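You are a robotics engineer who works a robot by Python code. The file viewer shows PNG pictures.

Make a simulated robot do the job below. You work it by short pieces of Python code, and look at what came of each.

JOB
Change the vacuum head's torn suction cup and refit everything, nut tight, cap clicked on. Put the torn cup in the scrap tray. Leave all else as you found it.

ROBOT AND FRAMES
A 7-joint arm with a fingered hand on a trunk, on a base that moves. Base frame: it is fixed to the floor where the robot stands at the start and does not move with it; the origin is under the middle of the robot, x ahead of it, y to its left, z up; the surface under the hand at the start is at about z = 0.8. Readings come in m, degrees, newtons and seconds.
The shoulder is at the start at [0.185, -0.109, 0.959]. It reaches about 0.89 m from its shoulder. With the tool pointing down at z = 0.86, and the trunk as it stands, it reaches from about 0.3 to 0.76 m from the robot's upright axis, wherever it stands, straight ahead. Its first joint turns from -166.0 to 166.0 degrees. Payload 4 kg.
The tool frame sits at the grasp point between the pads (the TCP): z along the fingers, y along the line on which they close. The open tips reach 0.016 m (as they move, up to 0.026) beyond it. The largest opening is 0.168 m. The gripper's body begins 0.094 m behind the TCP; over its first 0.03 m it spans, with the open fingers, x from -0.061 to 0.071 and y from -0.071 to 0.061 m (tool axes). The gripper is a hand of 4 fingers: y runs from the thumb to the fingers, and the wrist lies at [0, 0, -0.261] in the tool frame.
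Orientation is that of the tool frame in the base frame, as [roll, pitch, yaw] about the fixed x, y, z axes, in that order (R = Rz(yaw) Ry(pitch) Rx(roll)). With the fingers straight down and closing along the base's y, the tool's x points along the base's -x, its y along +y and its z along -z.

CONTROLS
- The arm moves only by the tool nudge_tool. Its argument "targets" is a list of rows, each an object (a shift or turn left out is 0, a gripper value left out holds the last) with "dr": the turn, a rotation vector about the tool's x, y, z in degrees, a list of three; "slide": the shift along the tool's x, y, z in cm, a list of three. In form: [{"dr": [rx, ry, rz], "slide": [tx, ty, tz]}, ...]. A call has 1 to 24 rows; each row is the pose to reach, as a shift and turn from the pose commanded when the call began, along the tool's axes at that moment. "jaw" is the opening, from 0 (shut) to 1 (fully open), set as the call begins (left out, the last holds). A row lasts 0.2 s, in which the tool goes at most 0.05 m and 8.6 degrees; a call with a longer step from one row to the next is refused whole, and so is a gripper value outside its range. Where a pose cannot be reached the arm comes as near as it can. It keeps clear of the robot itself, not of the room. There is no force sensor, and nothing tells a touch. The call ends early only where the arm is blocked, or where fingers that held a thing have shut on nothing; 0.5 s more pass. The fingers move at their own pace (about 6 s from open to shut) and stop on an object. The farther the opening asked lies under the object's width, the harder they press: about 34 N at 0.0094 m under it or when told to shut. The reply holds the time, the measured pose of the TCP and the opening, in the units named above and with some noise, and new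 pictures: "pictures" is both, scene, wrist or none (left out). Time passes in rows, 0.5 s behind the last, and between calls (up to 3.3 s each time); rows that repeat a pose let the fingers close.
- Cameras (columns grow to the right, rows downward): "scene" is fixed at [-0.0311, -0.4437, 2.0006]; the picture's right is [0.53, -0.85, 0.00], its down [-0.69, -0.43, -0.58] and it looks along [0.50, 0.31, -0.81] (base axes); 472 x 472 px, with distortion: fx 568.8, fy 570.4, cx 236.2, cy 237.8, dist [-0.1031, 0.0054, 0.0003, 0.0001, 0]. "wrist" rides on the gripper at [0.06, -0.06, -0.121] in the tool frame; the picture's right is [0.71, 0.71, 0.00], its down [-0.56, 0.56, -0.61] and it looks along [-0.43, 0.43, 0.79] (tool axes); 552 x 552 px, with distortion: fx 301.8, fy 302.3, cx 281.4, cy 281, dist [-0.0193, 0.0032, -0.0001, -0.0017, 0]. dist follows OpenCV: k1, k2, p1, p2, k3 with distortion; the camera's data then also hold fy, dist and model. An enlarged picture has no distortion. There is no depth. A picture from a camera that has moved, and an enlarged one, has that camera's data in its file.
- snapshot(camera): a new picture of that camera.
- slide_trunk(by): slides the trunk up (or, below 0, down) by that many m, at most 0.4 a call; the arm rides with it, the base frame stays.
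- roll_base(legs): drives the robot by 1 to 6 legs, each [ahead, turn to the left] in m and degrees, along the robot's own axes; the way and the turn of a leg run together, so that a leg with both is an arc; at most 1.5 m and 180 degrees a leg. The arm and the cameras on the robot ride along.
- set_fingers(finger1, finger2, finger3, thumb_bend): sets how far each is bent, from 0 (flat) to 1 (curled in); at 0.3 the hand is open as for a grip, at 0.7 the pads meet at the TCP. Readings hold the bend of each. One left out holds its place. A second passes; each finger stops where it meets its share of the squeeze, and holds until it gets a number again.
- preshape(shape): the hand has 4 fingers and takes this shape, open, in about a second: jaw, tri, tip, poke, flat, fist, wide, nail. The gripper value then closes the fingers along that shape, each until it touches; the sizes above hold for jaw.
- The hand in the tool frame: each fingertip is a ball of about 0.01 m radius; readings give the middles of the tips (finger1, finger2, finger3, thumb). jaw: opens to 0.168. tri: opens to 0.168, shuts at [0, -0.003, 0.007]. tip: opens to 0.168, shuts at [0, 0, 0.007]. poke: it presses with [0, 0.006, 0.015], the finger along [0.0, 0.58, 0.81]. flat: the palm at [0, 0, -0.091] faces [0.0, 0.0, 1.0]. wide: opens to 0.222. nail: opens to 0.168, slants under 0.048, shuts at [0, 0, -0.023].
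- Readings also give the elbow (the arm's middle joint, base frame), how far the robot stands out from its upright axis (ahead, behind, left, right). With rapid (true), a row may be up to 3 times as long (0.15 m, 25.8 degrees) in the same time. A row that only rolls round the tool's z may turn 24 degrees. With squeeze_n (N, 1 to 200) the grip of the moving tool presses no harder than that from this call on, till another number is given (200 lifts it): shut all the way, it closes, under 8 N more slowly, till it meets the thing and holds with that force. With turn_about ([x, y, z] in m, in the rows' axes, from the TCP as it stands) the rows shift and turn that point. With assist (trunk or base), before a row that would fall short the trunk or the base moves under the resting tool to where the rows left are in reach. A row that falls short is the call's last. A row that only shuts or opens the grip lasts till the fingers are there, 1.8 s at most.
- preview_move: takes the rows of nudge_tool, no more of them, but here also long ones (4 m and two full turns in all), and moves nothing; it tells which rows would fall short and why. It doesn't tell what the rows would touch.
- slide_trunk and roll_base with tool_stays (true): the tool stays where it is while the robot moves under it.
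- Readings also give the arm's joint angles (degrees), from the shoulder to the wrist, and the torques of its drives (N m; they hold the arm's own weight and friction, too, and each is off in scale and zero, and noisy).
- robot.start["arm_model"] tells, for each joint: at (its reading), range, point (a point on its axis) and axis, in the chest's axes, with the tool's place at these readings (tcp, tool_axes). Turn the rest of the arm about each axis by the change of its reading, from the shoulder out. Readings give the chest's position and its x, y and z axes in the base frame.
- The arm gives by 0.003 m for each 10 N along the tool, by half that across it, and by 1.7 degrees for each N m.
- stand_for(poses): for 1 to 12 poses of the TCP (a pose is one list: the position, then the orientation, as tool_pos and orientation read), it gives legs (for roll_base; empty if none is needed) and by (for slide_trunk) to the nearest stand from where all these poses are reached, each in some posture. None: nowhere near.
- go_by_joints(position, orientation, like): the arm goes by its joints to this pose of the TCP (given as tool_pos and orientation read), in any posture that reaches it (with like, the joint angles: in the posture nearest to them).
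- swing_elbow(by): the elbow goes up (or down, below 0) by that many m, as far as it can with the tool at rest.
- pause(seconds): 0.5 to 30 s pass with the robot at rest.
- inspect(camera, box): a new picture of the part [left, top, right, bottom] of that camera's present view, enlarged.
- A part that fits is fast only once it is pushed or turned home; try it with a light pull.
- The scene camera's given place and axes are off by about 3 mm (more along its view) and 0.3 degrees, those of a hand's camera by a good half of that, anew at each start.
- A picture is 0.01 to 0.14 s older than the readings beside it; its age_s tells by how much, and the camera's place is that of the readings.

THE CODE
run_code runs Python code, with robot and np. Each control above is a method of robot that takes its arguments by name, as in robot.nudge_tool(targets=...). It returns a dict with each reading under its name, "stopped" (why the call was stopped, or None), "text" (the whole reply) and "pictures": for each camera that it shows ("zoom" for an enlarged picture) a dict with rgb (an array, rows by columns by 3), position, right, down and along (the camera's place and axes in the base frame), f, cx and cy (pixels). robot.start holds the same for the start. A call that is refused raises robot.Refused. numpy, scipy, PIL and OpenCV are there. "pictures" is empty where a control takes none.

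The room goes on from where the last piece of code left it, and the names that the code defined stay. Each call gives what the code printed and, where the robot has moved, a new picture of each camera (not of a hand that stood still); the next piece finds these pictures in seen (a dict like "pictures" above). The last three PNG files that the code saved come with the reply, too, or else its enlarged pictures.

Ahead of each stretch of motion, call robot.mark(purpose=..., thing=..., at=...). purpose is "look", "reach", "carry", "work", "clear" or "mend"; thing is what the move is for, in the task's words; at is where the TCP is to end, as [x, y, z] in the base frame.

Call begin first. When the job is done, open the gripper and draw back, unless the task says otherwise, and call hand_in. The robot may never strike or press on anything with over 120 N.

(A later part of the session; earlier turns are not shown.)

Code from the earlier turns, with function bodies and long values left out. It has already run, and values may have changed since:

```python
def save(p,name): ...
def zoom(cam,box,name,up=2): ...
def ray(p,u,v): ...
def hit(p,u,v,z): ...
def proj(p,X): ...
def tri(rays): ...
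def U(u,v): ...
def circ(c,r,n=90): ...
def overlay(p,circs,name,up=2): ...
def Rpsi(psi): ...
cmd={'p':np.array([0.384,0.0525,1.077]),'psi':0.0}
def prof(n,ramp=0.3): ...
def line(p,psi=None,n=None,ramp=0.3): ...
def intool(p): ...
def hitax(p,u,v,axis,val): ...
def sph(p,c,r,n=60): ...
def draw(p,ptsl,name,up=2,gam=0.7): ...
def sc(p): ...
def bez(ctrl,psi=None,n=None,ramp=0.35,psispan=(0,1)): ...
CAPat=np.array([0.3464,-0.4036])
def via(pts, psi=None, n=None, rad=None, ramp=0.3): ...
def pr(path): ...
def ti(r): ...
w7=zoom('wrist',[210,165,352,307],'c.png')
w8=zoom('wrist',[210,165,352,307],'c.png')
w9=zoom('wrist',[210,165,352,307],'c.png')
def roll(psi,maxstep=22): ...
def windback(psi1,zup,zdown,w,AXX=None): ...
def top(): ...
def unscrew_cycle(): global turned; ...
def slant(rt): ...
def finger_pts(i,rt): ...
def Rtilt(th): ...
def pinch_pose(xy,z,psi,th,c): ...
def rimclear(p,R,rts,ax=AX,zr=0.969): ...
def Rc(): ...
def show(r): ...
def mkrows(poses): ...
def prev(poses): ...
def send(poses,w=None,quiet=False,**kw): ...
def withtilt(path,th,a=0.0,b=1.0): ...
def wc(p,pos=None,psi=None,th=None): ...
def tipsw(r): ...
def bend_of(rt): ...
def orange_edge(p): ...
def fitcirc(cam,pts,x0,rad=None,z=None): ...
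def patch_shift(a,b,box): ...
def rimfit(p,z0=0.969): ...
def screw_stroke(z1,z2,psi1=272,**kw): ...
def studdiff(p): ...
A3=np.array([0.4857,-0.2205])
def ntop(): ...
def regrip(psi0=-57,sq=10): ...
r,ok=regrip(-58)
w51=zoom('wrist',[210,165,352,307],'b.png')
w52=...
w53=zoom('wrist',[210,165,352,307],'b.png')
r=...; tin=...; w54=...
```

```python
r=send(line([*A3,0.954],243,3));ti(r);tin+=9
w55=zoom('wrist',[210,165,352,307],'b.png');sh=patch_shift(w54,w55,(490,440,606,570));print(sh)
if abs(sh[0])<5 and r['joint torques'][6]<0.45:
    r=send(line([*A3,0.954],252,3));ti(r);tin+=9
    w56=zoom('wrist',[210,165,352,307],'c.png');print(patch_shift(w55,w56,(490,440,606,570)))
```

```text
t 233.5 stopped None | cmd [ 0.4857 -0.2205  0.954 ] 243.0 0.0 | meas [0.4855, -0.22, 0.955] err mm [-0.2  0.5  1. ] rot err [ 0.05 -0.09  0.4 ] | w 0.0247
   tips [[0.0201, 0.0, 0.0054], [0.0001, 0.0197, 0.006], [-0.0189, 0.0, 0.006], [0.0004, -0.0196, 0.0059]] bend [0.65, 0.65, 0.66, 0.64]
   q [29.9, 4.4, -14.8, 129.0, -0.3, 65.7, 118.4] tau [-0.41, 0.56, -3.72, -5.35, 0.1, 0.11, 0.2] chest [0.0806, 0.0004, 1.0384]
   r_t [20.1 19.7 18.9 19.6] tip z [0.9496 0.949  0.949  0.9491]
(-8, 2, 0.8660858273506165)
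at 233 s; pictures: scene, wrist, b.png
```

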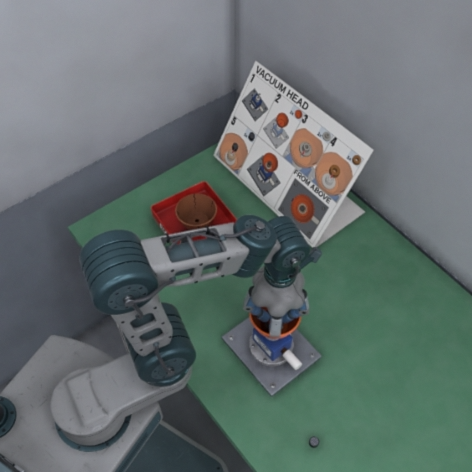

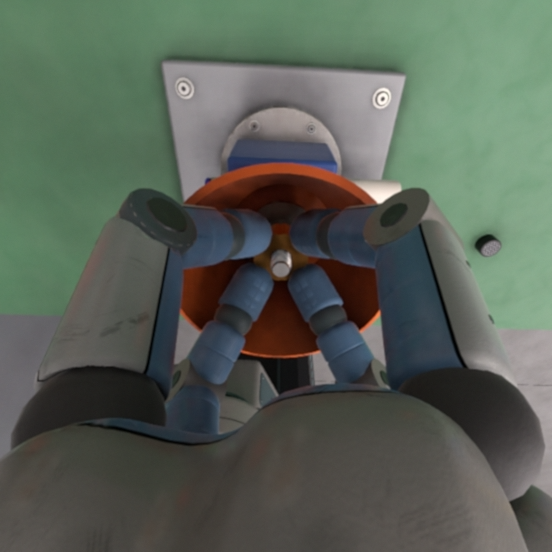

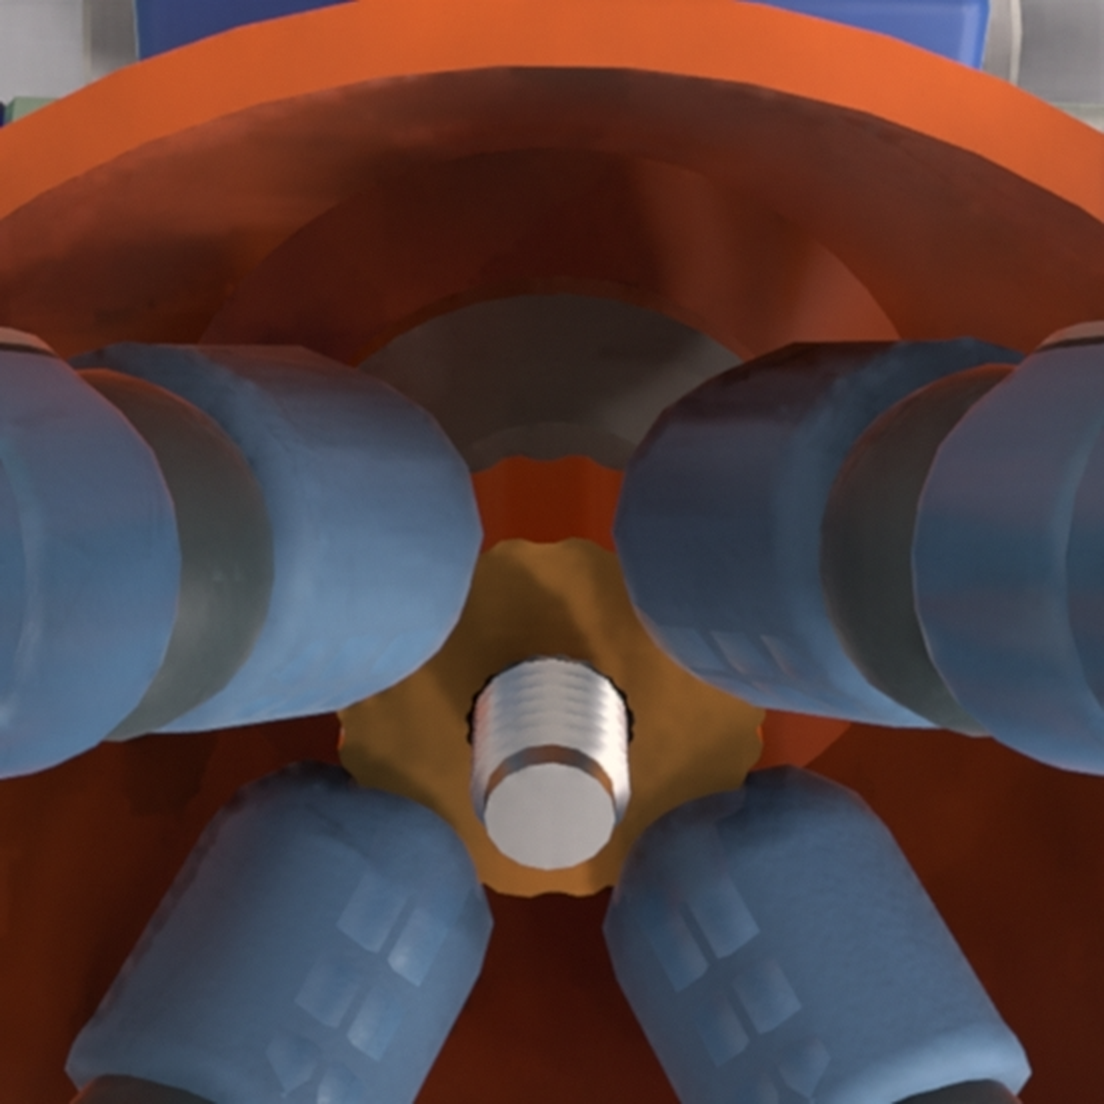

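```python
def knurl(p):
    g=np.asarray(p['rgb']).astype(float);s=(g[...,0]-g[...,2])/(g.sum(2)+10);xs=np.arange(246,306);ys=[]
    for x in xs:
        c=s[215:245,x-1:x+2].mean(1);th=(c[:5].mean()+c[-5:].mean())/2;i=np.argmax(c>th);ys.append(215+i-1+(th-c[i-1])/(c[i]-c[i-1]))
    ys=np.array(ys);per=26.5;u=xs-275.
    A=np.c_[np.ones_like(u),u,u*u,np.cos(2*np.pi*u/per),np.sin(2*np.pi*u/per)];k=np.linalg.lstsq(A,ys,rcond=None)[0]
    return round(np.degrees(np.arctan2(k[4],k[3]))/24,2),round(np.hypot(k[3],k[4]),2)
print([knurl(p) for p in (w51,w52,w53,w54,w55)],knurl(w8),knurl(w9))
k0=knurl(w55)[0]
for step in (10,10,10,10):
    r=send(line([*A3,0.954],cmd['psi']+step,3));ti(r);tin+=step
    w56=zoom('wrist',[210,165,352,307],'c.png');k=knurl(w56);print('==',tin,k)
    T=np.array(r['fingertips'])
    if abs((k[0]-k0+7.5)%15-7.5)>1.2 or r['joint torques'][6]>0.45 or np.hypot(T[:,0],T[:,1]).mean()<0.018 or r['stopped']: break
```

```text
[(np.float64(0.43), np.float64(1.67)), (np.float64(-0.21), np.float64(1.58)), (np.float64(-0.77), np.float64(1.61)), (np.float64(-0.81), np.float64(1.54)), (np.float64(-0.89), np.float64(1.54))] (np.float64(6.87), np.float64(0.97)) (np.float64(6.86), np.float64(1.02))
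t 234.4 stopped None | cmd [ 0.4857 -0.2205  0.954 ] 253.0 0.0 | meas [0.4855, -0.22, 0.955] err mm [-0.2  0.5  1. ] rot err [ 0.  -0.   0.3] | w 0.0247
   tips [[0.0201, 0.0, 0.0054], [0.0001, 0.0197, 0.006], [-0.0189, 0.0, 0.006], [0.0004, -0.0196, 0.0059]] bend [0.65, 0.65, 0.66, 0.64]
   q [28.1, 7.5, -14.7, 128.9, -0.2, 65.7, 127.4] tau [-0.32, 0.64, -3.96, -5.14, 0.22, 0.09, 0.34] chest [0.0806, 0.0004, 1.0384]
   r_t [20.1 19.7 18.9 19.6] tip z [0.9496 0.949  0.949  0.9491]
== 1465 (np.float64(-0.79), np.float64(1.56))
t 235.2 stopped None | cmd [ 0.4857 -0.2205  0.954 ] 263.0 0.0 | meas [0.4856, -0.22, 0.9549] err mm [-0.1  0.5  0.9] rot err [ 0.03 -0.2   0.6 ] | w 0.0247
   tips [[0.0201, 0.0, 0.0054], [0.0001, 0.0197, 0.006], [-0.0189, 0.0, 0.006], [0.0004, -0.0196, 0.0059]] bend [0.65, 0.65, 0.66, 0.64]
   q [27.6, 8.4, -14.7, 128.8, -0.2, 65.8, 136.8] tau [-0.19, 0.76, -4.01, -5.2, 0.14, 0.0, 0.4] chest [0.0792, 0.0003, 1.0377]
   r_t [20.1 19.7 18.9 19.6] tip z [0.9495 0.9489 0.9489 0.949 ]
== 1475 (np.float64(-1.49), np.float64(1.4))
t 236.2 stopped None | cmd [ 0.4857 -0.2205  0.954 ] 273.0 0.0 | meas [0.4856, -0.22, 0.9544] err mm [-0.1  0.5  0.4] rot err [-0.01 -0.2  -0.1 ] | w 0.0248
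   tips [[0.0201, 0.0, 0.0054], [0.0001, 0.0197, 0.006], [-0.0189, 0.0, 0.006], [0.0004, -0.0196, 0.0059]] bend [0.65, 0.65, 0.66, 0.64]
   q [25.7, 11.4, -14.5, 128.7, -0.2, 65.7, 146.1] tau [-0.18, 0.77, -4.81, -6.1, 0.08, 0.23, 0.14] chest [0.0793, 0.0003, 1.0376]
   r_t [20.1 19.7 18.9 19.6] tip z [0.949  0.9484 0.9484 0.9485]
== 1485 (np.float64(-1.97), np.float64(1.38))
t 237.1 stopped None | cmd [ 0.4857 -0.2205  0.954 ] 283.0 0.0 | meas [0.4856, -0.22, 0.9545] err mm [-0.1  0.5  0.5] rot err [ 0.05 -0.22  0.6 ] | w 0.0248
   tips [[0.0201, 0.0, 0.0054], [0.0001, 0.0197, 0.006], [-0.0189, 0.0, 0.006], [0.0004, -0.0196, 0.0059]] bend [0.65, 0.66, 0.66, 0.64]
   q [24.0, 14.3, -14.2, 128.4, -0.2, 65.6, 154.3] tau [0.12, 0.63, -4.05, -5.57, 0.36, -0.02, 0.48] chest [0.0792, 0.0004, 1.0377]
   r_t [20.1 19.7 18.9 19.6] tip z [0.9491 0.9485 0.9485 0.9486]
== 1495 (np.float64(-4.28), np.float64(1.34))
at 237 s; pictures: scene, wrist, c.png
```

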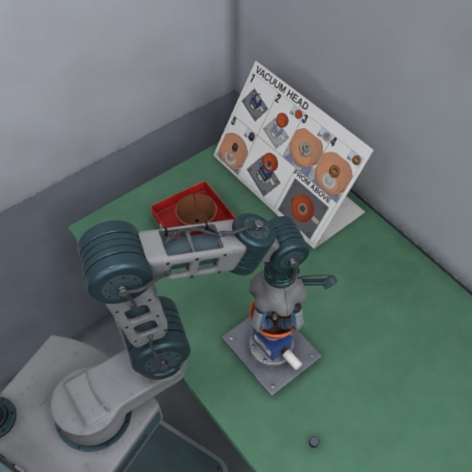

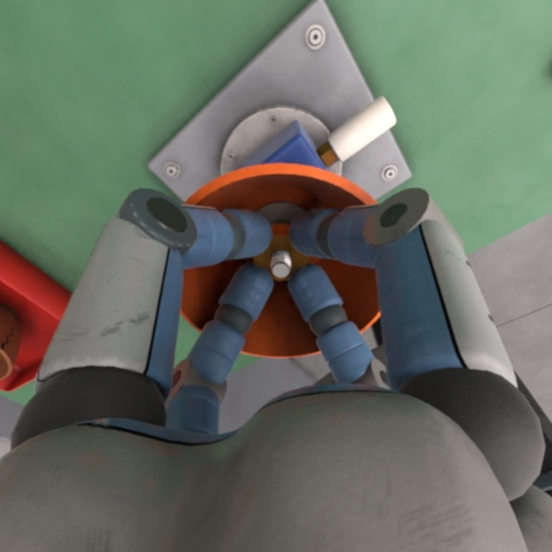

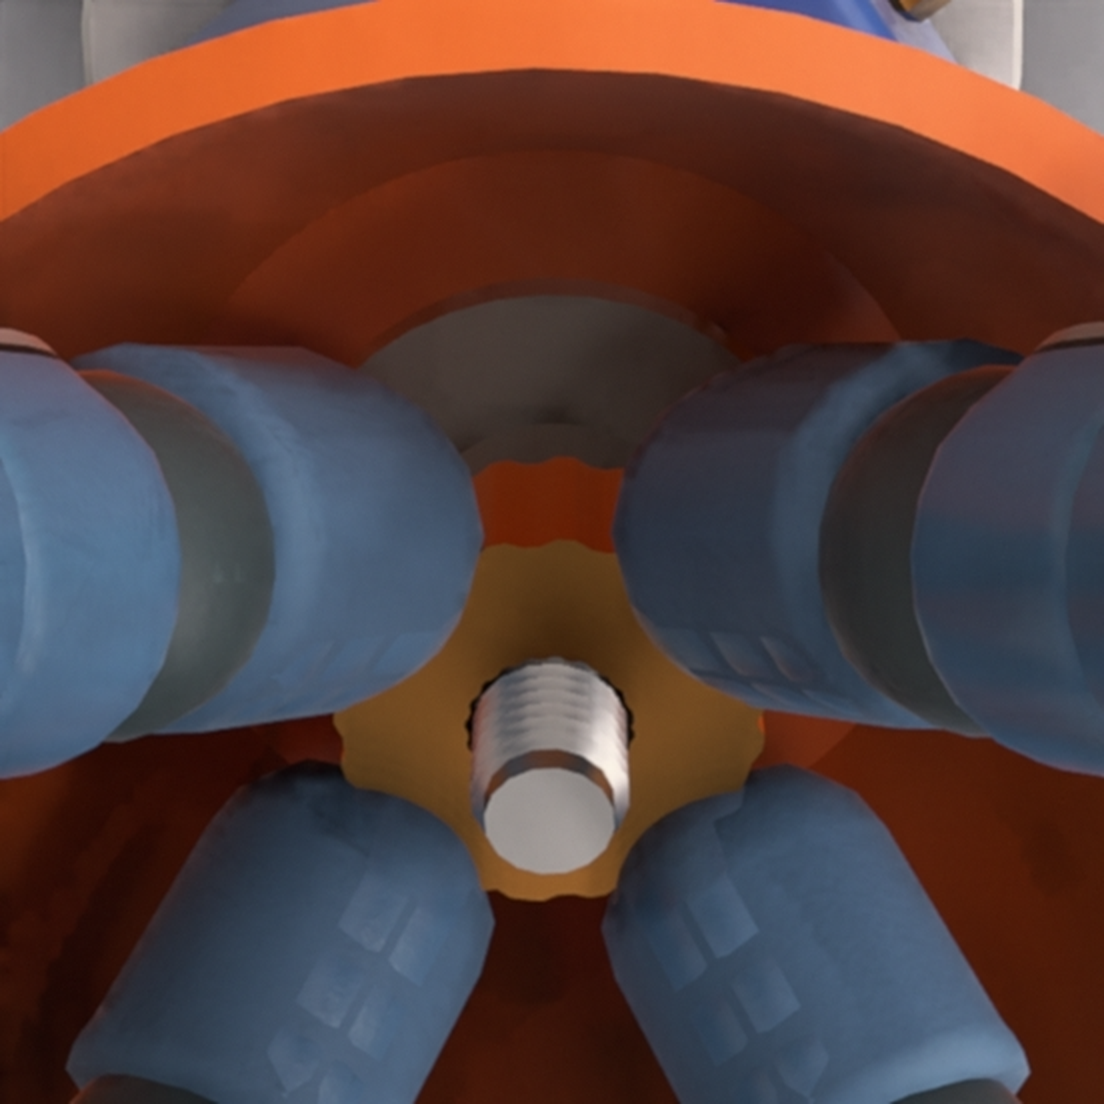

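```python
def height(p):
    g=np.asarray(p['rgb']).astype(float);s=(g[...,0]-g[...,2])/(g.sum(2)+10);xs=np.arange(249,302);ys=[]
    for x in xs:
        c=s[215:245,x-1:x+2].mean(1);th=(c[:5].mean()+c[-5:].mean())/2;i=np.argmax(c>th);ys.append(215+i-1+(th-c[i-1])/(c[i]-c[i-1]))
    c=g[422:442,268:283,2].mean(1);th=(c[:4].mean()+c[-3:].mean())/2;i=np.argmax(c<th);yb=422+i-1+(c[i-1]-th)/(c[i-1]-c[i])
    return round(yb-np.mean(ys),2)
print('start tight',height(w7),'after 45 out',height(w8),'after 205 out',height(w9),'| now',[height(p) for p in (w51,w52,w53,w54,w55,w56)],knurl(w7))
r=send(line([*A3,0.954],290,3));ti(r);tin+=7
w57=zoom('wrist',[210,165,352,307],'c.png');print(knurl(w57),height(w57))
```

```text
start tight 203.53 after 45 out 202.5 after 205 out 199.01 | now [np.float64(199.63), np.float64(203.95), np.float64(204.24), np.float64(204.74), np.float64(204.85), np.float64(205.67)] (np.float64(6.17), np.float64(0.94))
t 238.0 stopped None | cmd [ 0.4857 -0.2205  0.954 ] 290.0 0.0 | meas [0.4857, -0.2198, 0.9548] err mm [0.  0.7 0.8] rot err [ 0.03 -0.22  0.8 ] | w 0.0244
   tips [[0.0201, 0.0, 0.0054], [0.0001, 0.0196, 0.0044], [-0.0186, 0.0001, 0.0053], [0.0008, -0.0193, 0.0056]] bend [0.65, 0.66, 0.66, 0.64]
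   q [22.9, 16.3, -14.1, 128.2, -0.3, 65.7, 160.2] tau [0.63, 1.39, -4.02, -5.6, 0.64, 0.16, 0.43] chest [0.0794, 0.0004, 1.0377]
   r_t [20.1 19.6 18.6 19.3] tip z [0.9494 0.9504 0.9495 0.9492]
(np.float64(-6.43), np.float64(1.56)) 205.22
at 238 s; pictures: scene, wrist, c.png
```

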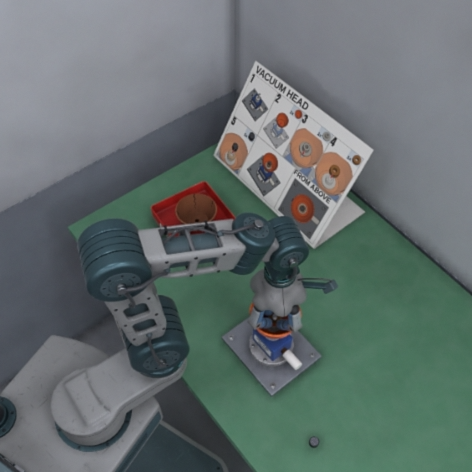

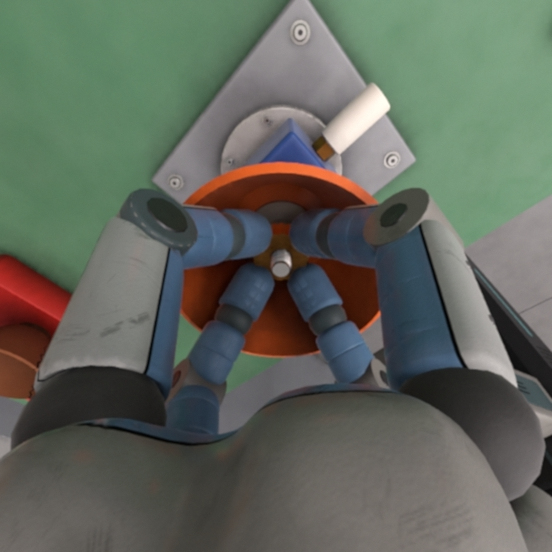

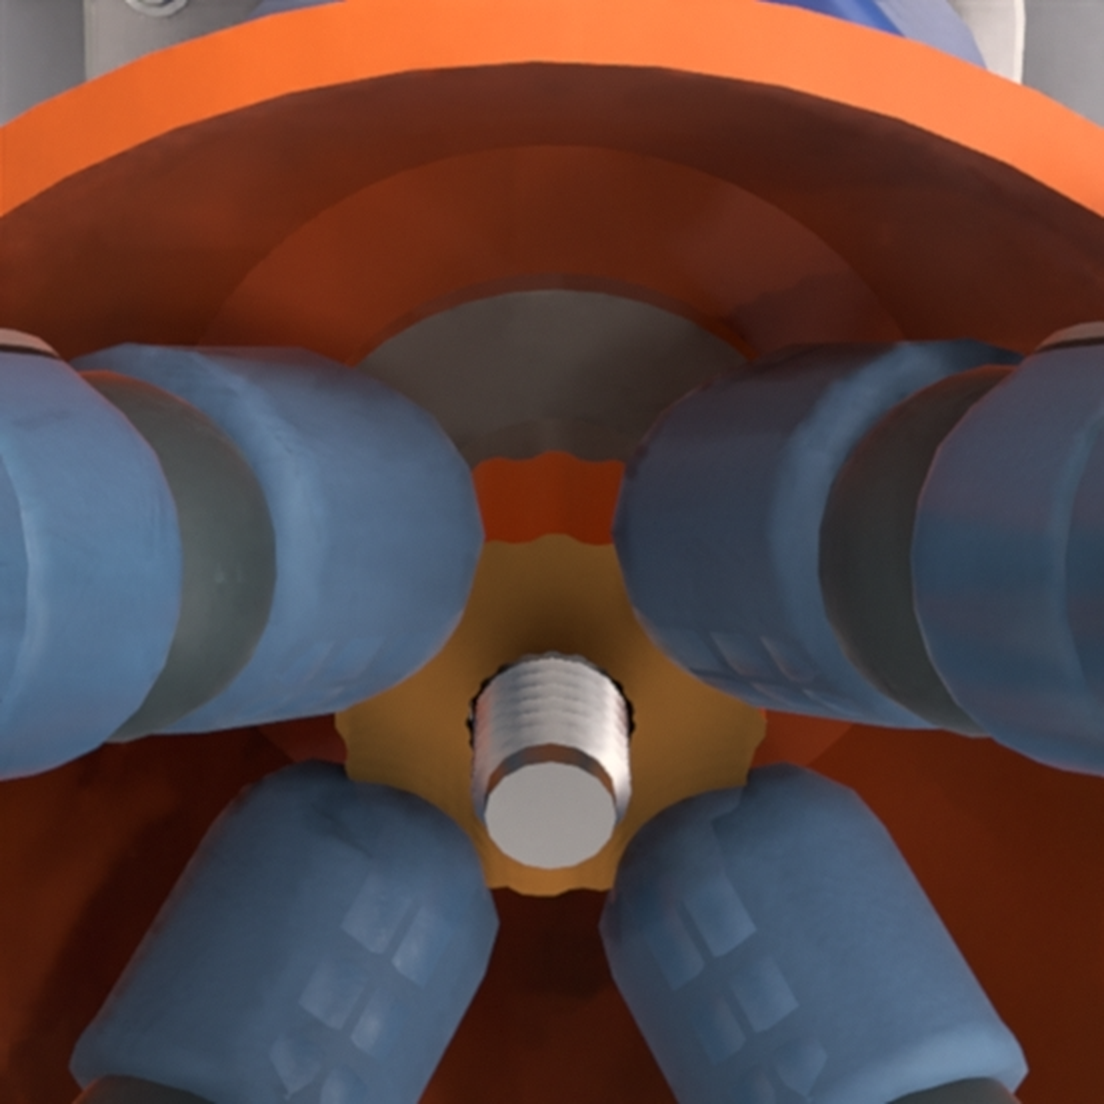

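```python
robot.mark(purpose='clear',thing='nut',at=[*A3,0.98])
r=send([(np.r_[A3,z],290) for z in (0.9552,0.957,0.9595,0.963,0.970,0.980)],w=0.030);ti(r)
w58=zoom('wrist',[210,165,352,307],'a.png');P58=cmd['p'].copy()
path=via([[*A3,1.015],[*CAPat,1.015],[*CAPat,0.834]],215,18,[(0.03,0.05),(0.09,0.12)],ramp=0.35)
t=prev(path);print(t)
if t.startswith('every') and not r['stopped']:
    robot.mark(purpose='reach',thing='cap',at=[*CAPat,0.817])
    r=send(path);ti(r)
    w59=zoom('wrist',[210,165,352,307],'c.png')
    s59=zoom('scene',[236,283,315,362],'b.png')
```

```text
t 239.6 stopped None | cmd [ 0.4857 -0.2205  0.98  ] 290.0 0.0 | meas [0.4851, -0.2196, 0.981] err mm [-0.6  0.9  1. ] rot err [-0.03 -0.09  0.  ] | w 0.0313
   tips [[0.0236, -0.0006, 0.0071], [0.0007, 0.0242, 0.0063], [-0.0233, 0.0001, 0.0054], [-0.0001, -0.0242, 0.0053]] bend [0.63, 0.63, 0.63, 0.62]
   q [22.5, 16.7, -15.7, 124.4, -0.3, 71.1, 161.1] tau [0.01, 0.06, -4.67, -6.76, -0.03, -0.11, 0.01] chest [0.0794, 0.0002, 1.0377]
   r_t [23.6 24.2 23.3 24.2] tip z [0.9739 0.9747 0.9756 0.9757]
every row is in reach
fingertips at the last pose, as now bent (base frame): [[0.366, -0.417, 0.827], [0.332, -0.423, 0.828], [0.326, -0.389, 0.828], [0.36, -0.384, 0.828]]
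t 243.5 stopped None | cmd [ 0.3464 -0.4036  0.834 ] 215.0 0.0 | meas [0.3462, -0.4029, 0.8351] err mm [-0.2  0.7  1.1] rot err [ 0.11 -0.2  -0.2 ] | w 0.0318
   tips [[0.0248, 0.0004, 0.0075], [0.0006, 0.0257, 0.0056], [-0.0251, 0.0, 0.0061], [-0.0005, -0.0248, 0.0064]] bend [0.63, 0.63, 0.63, 0.62]
   q [61.9, 1.8, 8.8, 131.4, -0.3, 39.9, 61.7] tau [0.53, -0.05, -9.09, -4.82, -0.13, -0.1, -0.02] chest [0.0793, 0.0003, 1.0379]
   r_t [24.8 25.7 25.1 24.8] tip z [0.8276 0.8295 0.829  0.8287]
at 244 s; pictures: scene, wrist, a.png, c.png, b.png
```

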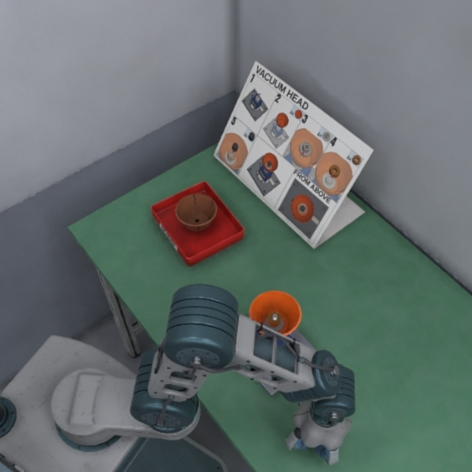

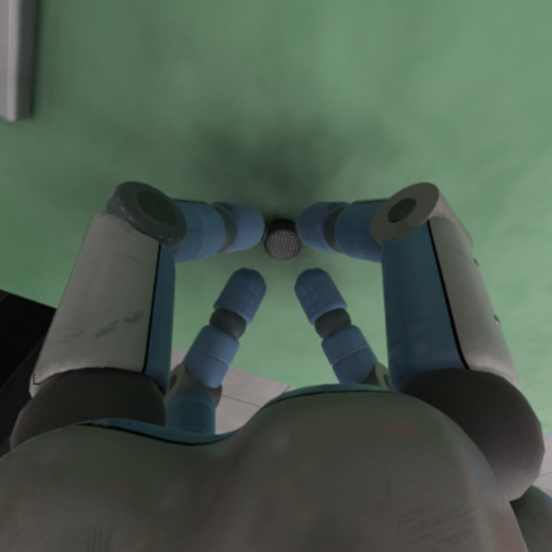

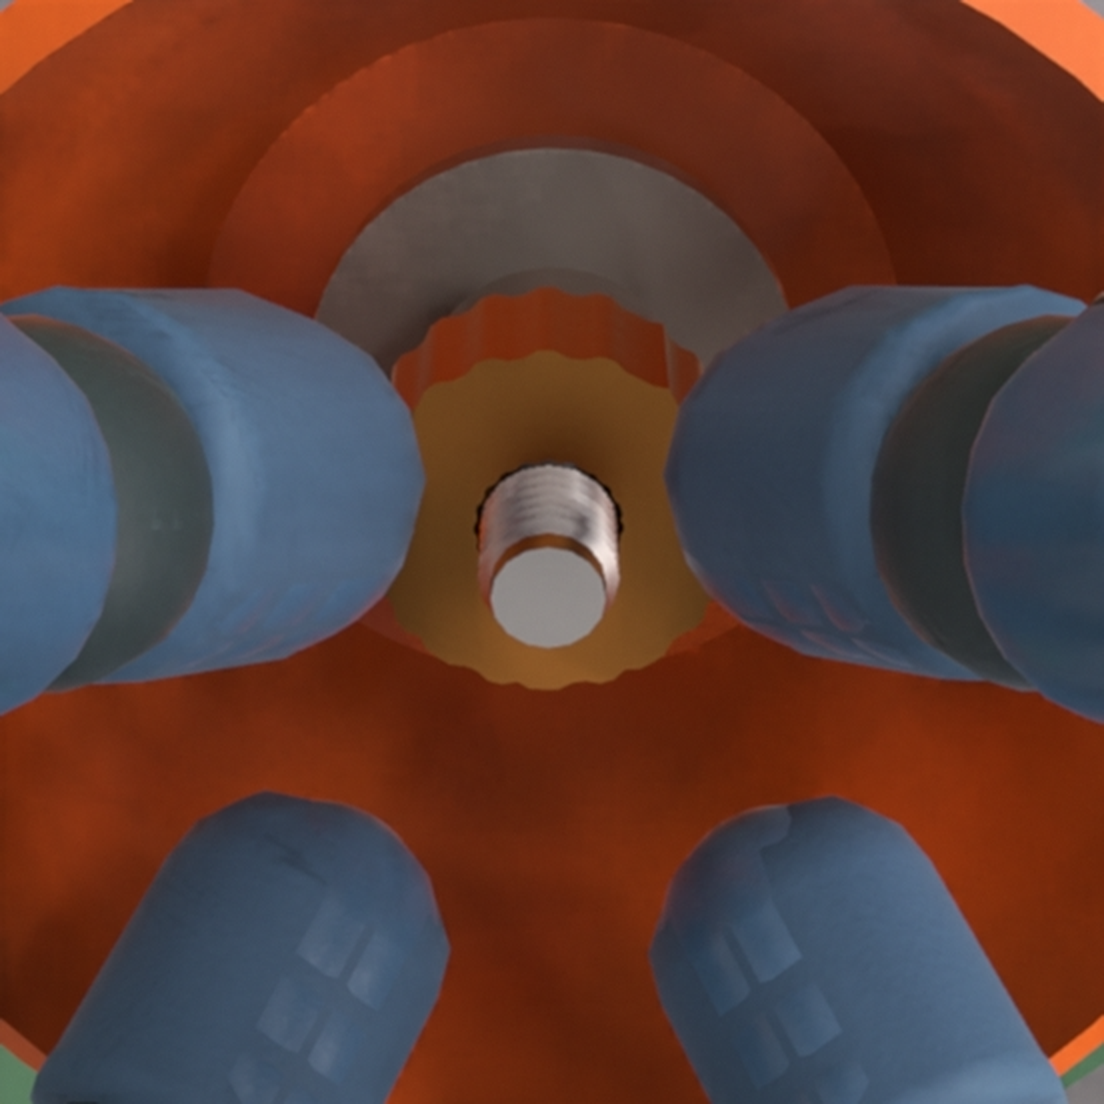

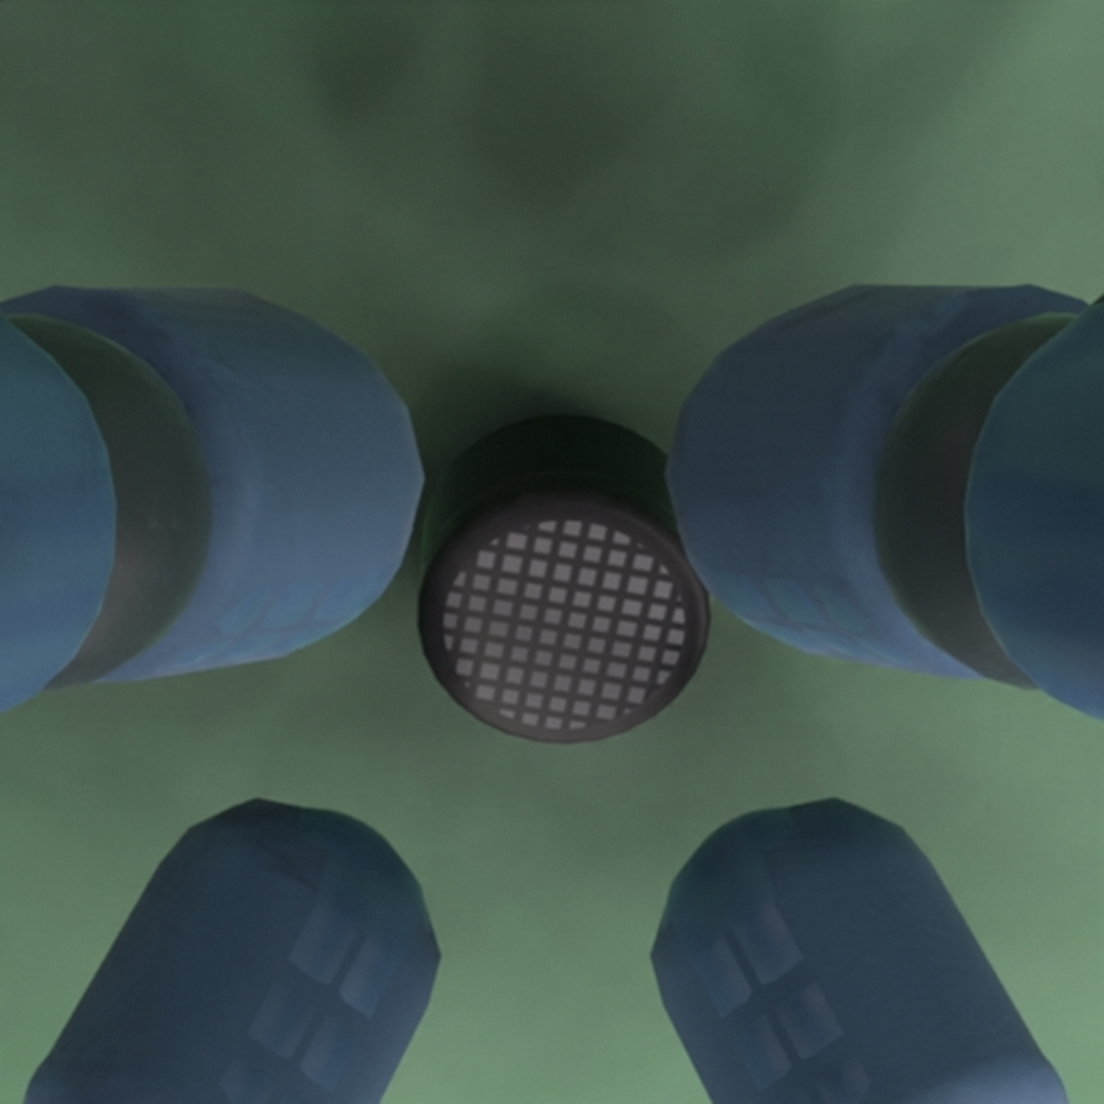

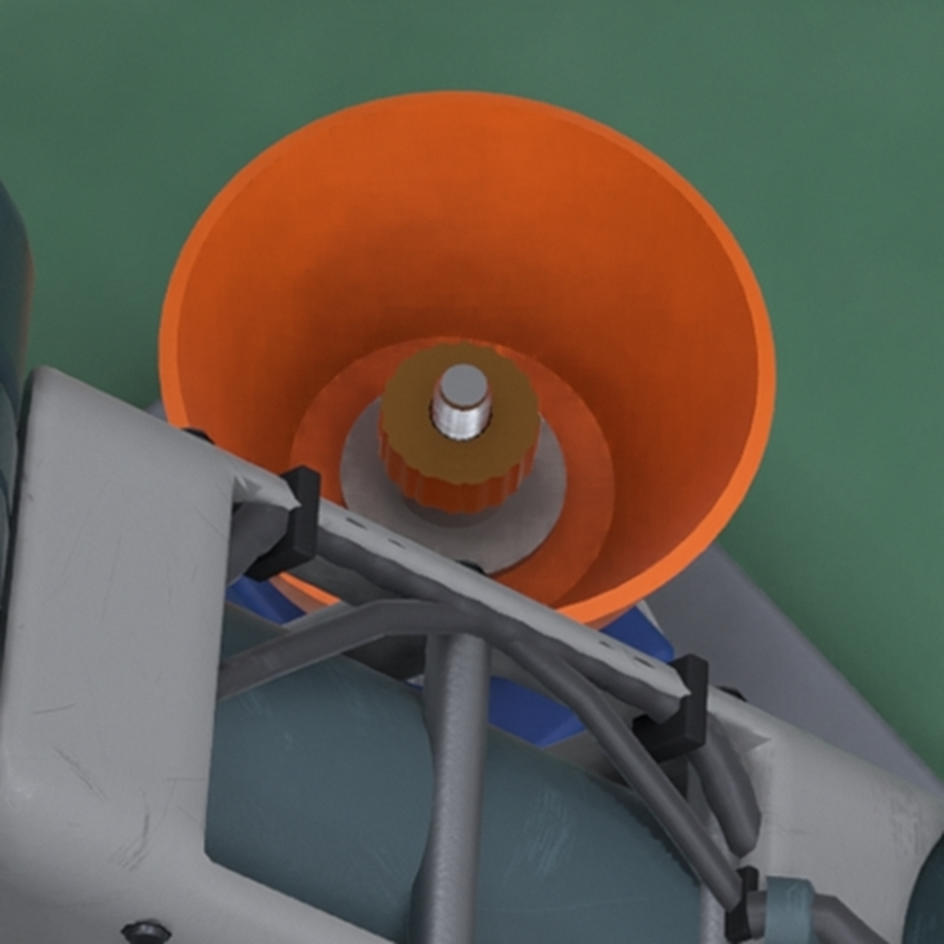

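```python
X=hit(wc(w59),*U(564,625),0.8128)
print(X, cmd)
w60=zoom('wrist',[210,165,352,307],'a.png')
import inspect as _i
```

```text
[ 0.3458 -0.4049  0.8128] {'p': array([ 0.3464, -0.4036,  0.834 ]), 'psi': 215.0, 'th': 0.0}
at 244 s; pictures: a.png
```

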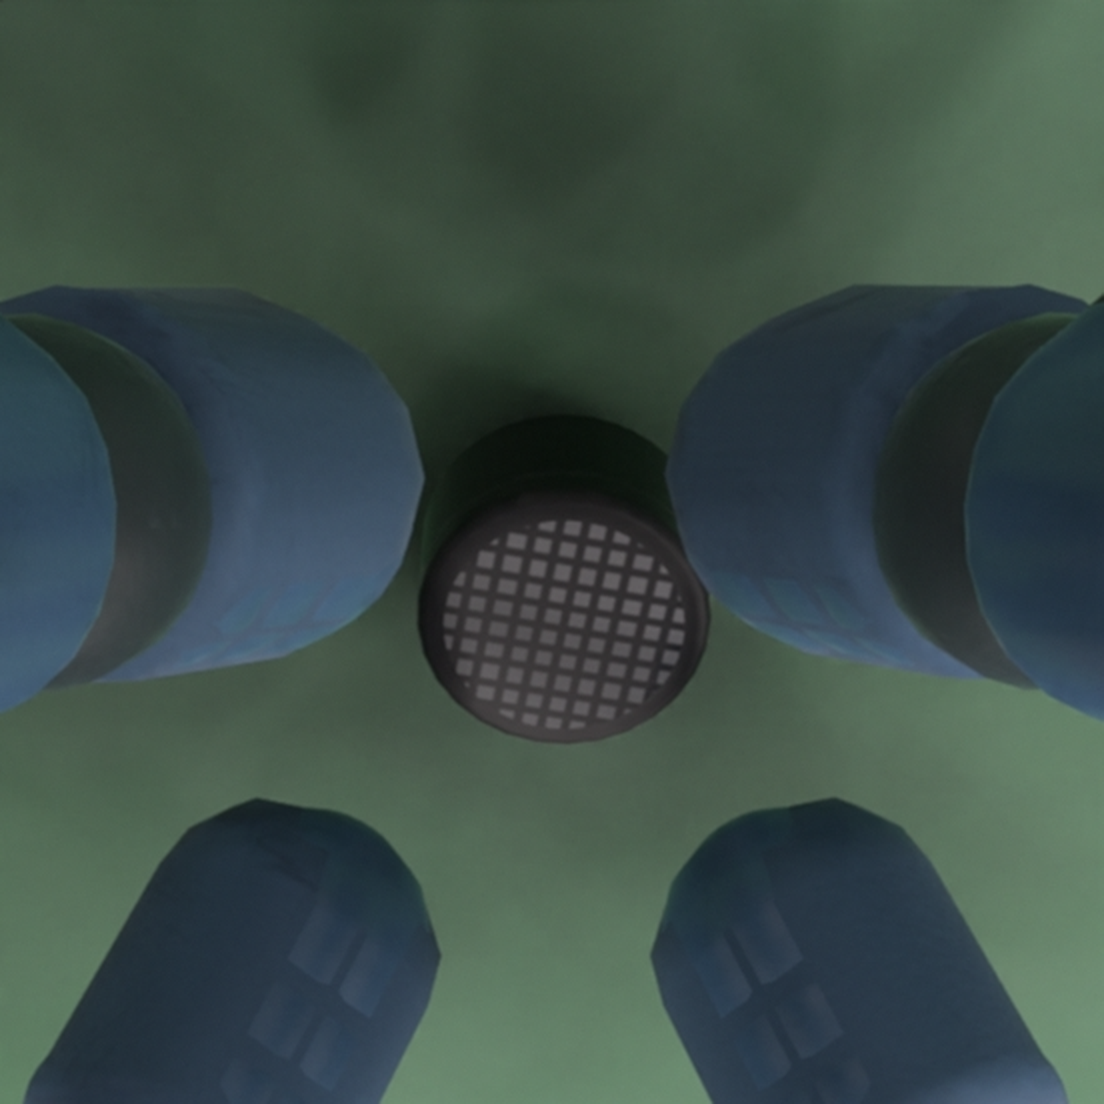

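```python
CX=X[:2].copy()
robot.mark(purpose='reach',thing='cap',at=[float(CX[0]),float(CX[1]),0.8168])
r=send(line([*CX,0.8168],n=4));ti(r)
r=send([(cmd['p'],cmd['psi'])],w=0,squeeze_n=12);ti(r)
w61=zoom('wrist',[210,165,352,307],'a.png')
```

```text
t 244.6 stopped None | cmd [ 0.3458 -0.4049  0.8168] 215.0 0.0 | meas [0.3442, -0.4047, 0.8172] err mm [-1.6  0.2  0.4] rot err [ 0.11 -0.2  -0.2 ] | w 0.0319
   tips [[0.0239, 0.0001, 0.0072], [0.0006, 0.0257, 0.0056], [-0.0251, 0.0, 0.0061], [-0.0005, -0.0248, 0.0064]] bend [0.63, 0.63, 0.63, 0.62]
   q [61.9, 2.0, 11.7, 131.8, -0.3, 36.4, 61.4] tau [-0.43, 0.1, -9.08, -4.33, -0.05, 0.04, 0.02] chest [0.0793, 0.0002, 1.0379]
   r_t [23.9 25.7 25.1 24.8] tip z [0.81   0.8116 0.8111 0.8108]
t 245.9 stopped None | cmd [ 0.3458 -0.4049  0.8168] 215.0 0.0 | meas [0.3443, -0.4048, 0.8168] err mm [-1.5  0.1  0. ] rot err [ 0.05 -0.28 -0.2 ] | w 0.0195
   tips [[0.0172, -0.0004, 0.0058], [0.0, 0.0164, 0.0062], [-0.0189, 0.0004, 0.006], [0.0, -0.0168, 0.005]] bend [0.67, 0.67, 0.66, 0.65]
   q [61.9, 2.0, 11.7, 131.9, -0.3, 36.3, 61.4] tau [0.06, 0.06, -8.43, -4.2, -0.09, 0.09, -0.01] chest [0.0793, 0.0003, 1.0379]
   r_t [17.2 16.4 18.9 16.8] tip z [0.811  0.8106 0.8108 0.8118]
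at 246 s; pictures: scene, wrist, a.png
```

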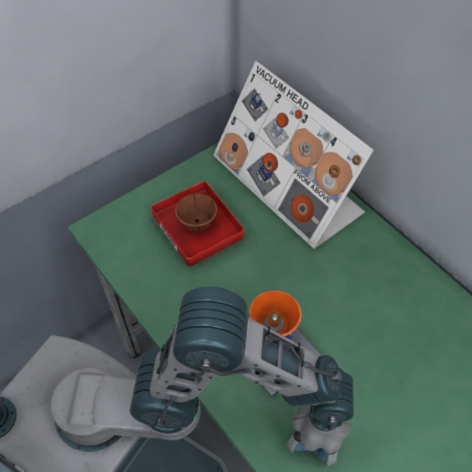

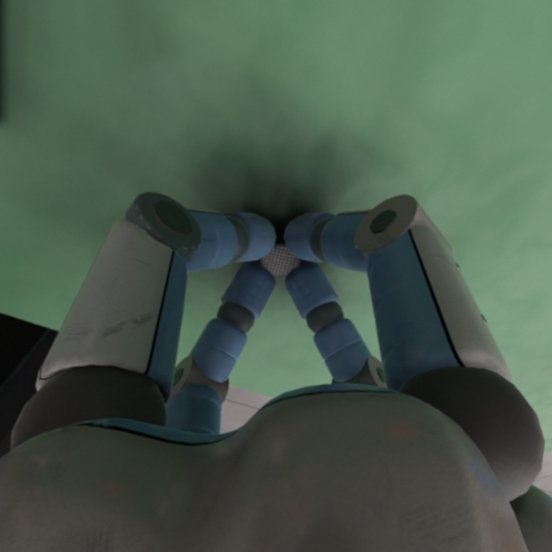

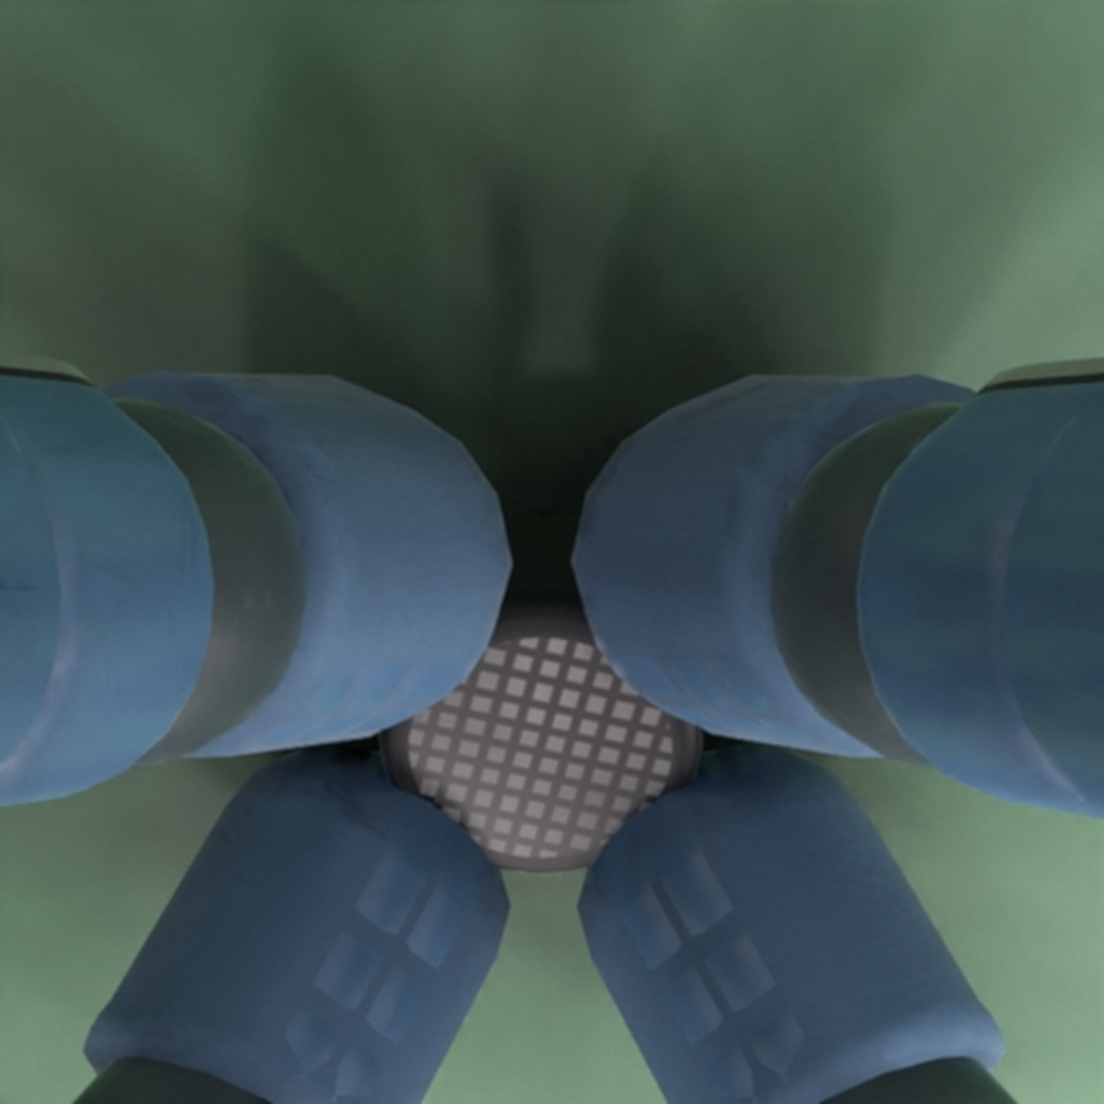

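```python
Xc=hit(wc(w61),*U(541,746),0.8128);print('cap-TCP',np.round((Xc-cmd['p'])*1e3,1))
robot.mark(purpose='carry',thing='cap',at=[float(A3[0]),float(A3[1]),0.976])
path=via([[*CX,1.018],[*A3,1.018],[*A3,0.988]],215,18,[(0.12,0.09),(0.05,0.028)],ramp=0.38)
for p,s in path: print(np.round(p,4),round(float(np.hypot(*(p[:2]-A3[:2]))),3))
print(prev(path))
```

```text
cap-TCP [ 0.4  0.4 -4. ]
[ 0.3458 -0.4049  0.8195] 0.231
[ 0.3458 -0.4049  0.8275] 0.231
[ 0.3458 -0.4049  0.841 ] 0.231
[ 0.3458 -0.4049  0.8598] 0.231
[ 0.3458 -0.4049  0.8839] 0.231
[ 0.346  -0.4046  0.9135] 0.231
[ 0.3488 -0.4009  0.948 ] 0.226
[ 0.3569 -0.3902  0.982 ] 0.213
[ 0.3727 -0.3695  1.0074] 0.187
[ 0.3938 -0.3416  1.0175] 0.152
[ 0.416  -0.3123  1.018 ] 0.115
[ 0.4371 -0.2845  1.018 ] 0.08
[ 0.455 -0.261  1.018] 0.051
[ 0.4695 -0.2418  1.016 ] 0.027
[ 0.48   -0.228   1.0091] 0.009
[ 0.4848 -0.2216  0.9986] 0.001
[ 0.4857 -0.2205  0.9907] 0.0
[ 0.4857 -0.2205  0.988 ] 0.0
every row is in reach
fingertips at the last pose, as now bent (base frame): [[0.499, -0.23, 0.983], [0.476, -0.234, 0.983], [0.471, -0.21, 0.983], [0.495, -0.207, 0.984]]
at 246 s; pictures: scene, wrist
```

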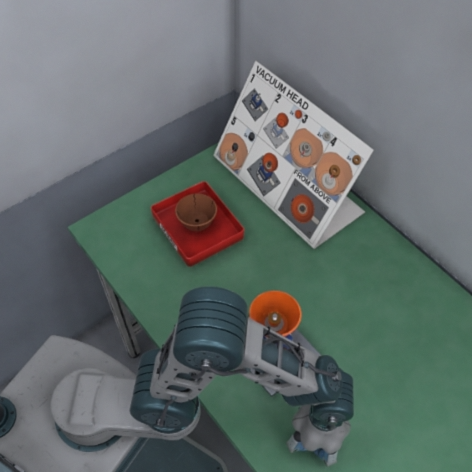

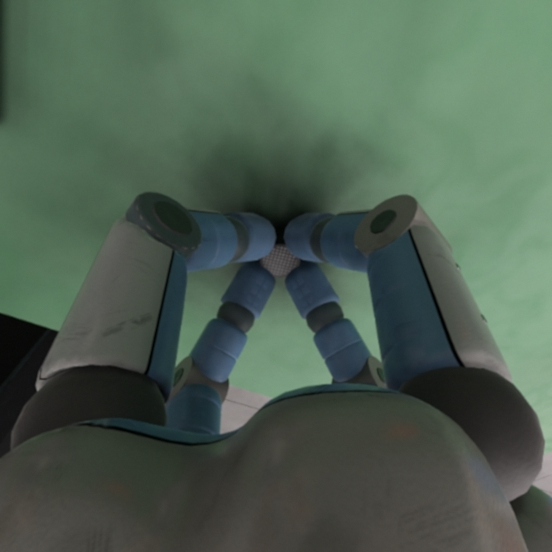

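```python
r=send(path);ti(r)
w62r=zoom('wrist',[150,100,412,362],'b.png')
print(rimfit(w62r))
w62=zoom('wrist',[210,165,352,307],'a.png')
s62=zoom('scene',[236,283,315,362],'c.png')
```

```text
t 250.0 stopped None | cmd [ 0.4857 -0.2205  0.988 ] 215.0 0.0 | meas [0.4857, -0.22, 0.9892] err mm [0.  0.5 1.2] rot err [ 0.11 -0.2  -0.2 ] | w 0.0193
   tips [[0.0172, -0.0004, 0.0058], [0.0, 0.0164, 0.0062], [-0.0189, 0.0004, 0.006], [-0.001, -0.0166, 0.0065]] bend [0.67, 0.67, 0.66, 0.65]
   q [34.5, -3.1, -16.7, 123.9, -0.6, 72.7, 94.3] tau [-0.28, 0.18, -4.5, -6.89, -0.13, -0.11, 0.01] chest [0.0794, 0.0002, 1.038]
   r_t [17.2 16.4 18.9 16.6] tip z [0.9834 0.983  0.9832 0.9827]
((array([ 0.4855, -0.2205,  0.9686]), np.float64(0.04628417093735168)), 102)
at 250 s; pictures: scene, wrist, b.png, a.png, c.png
```

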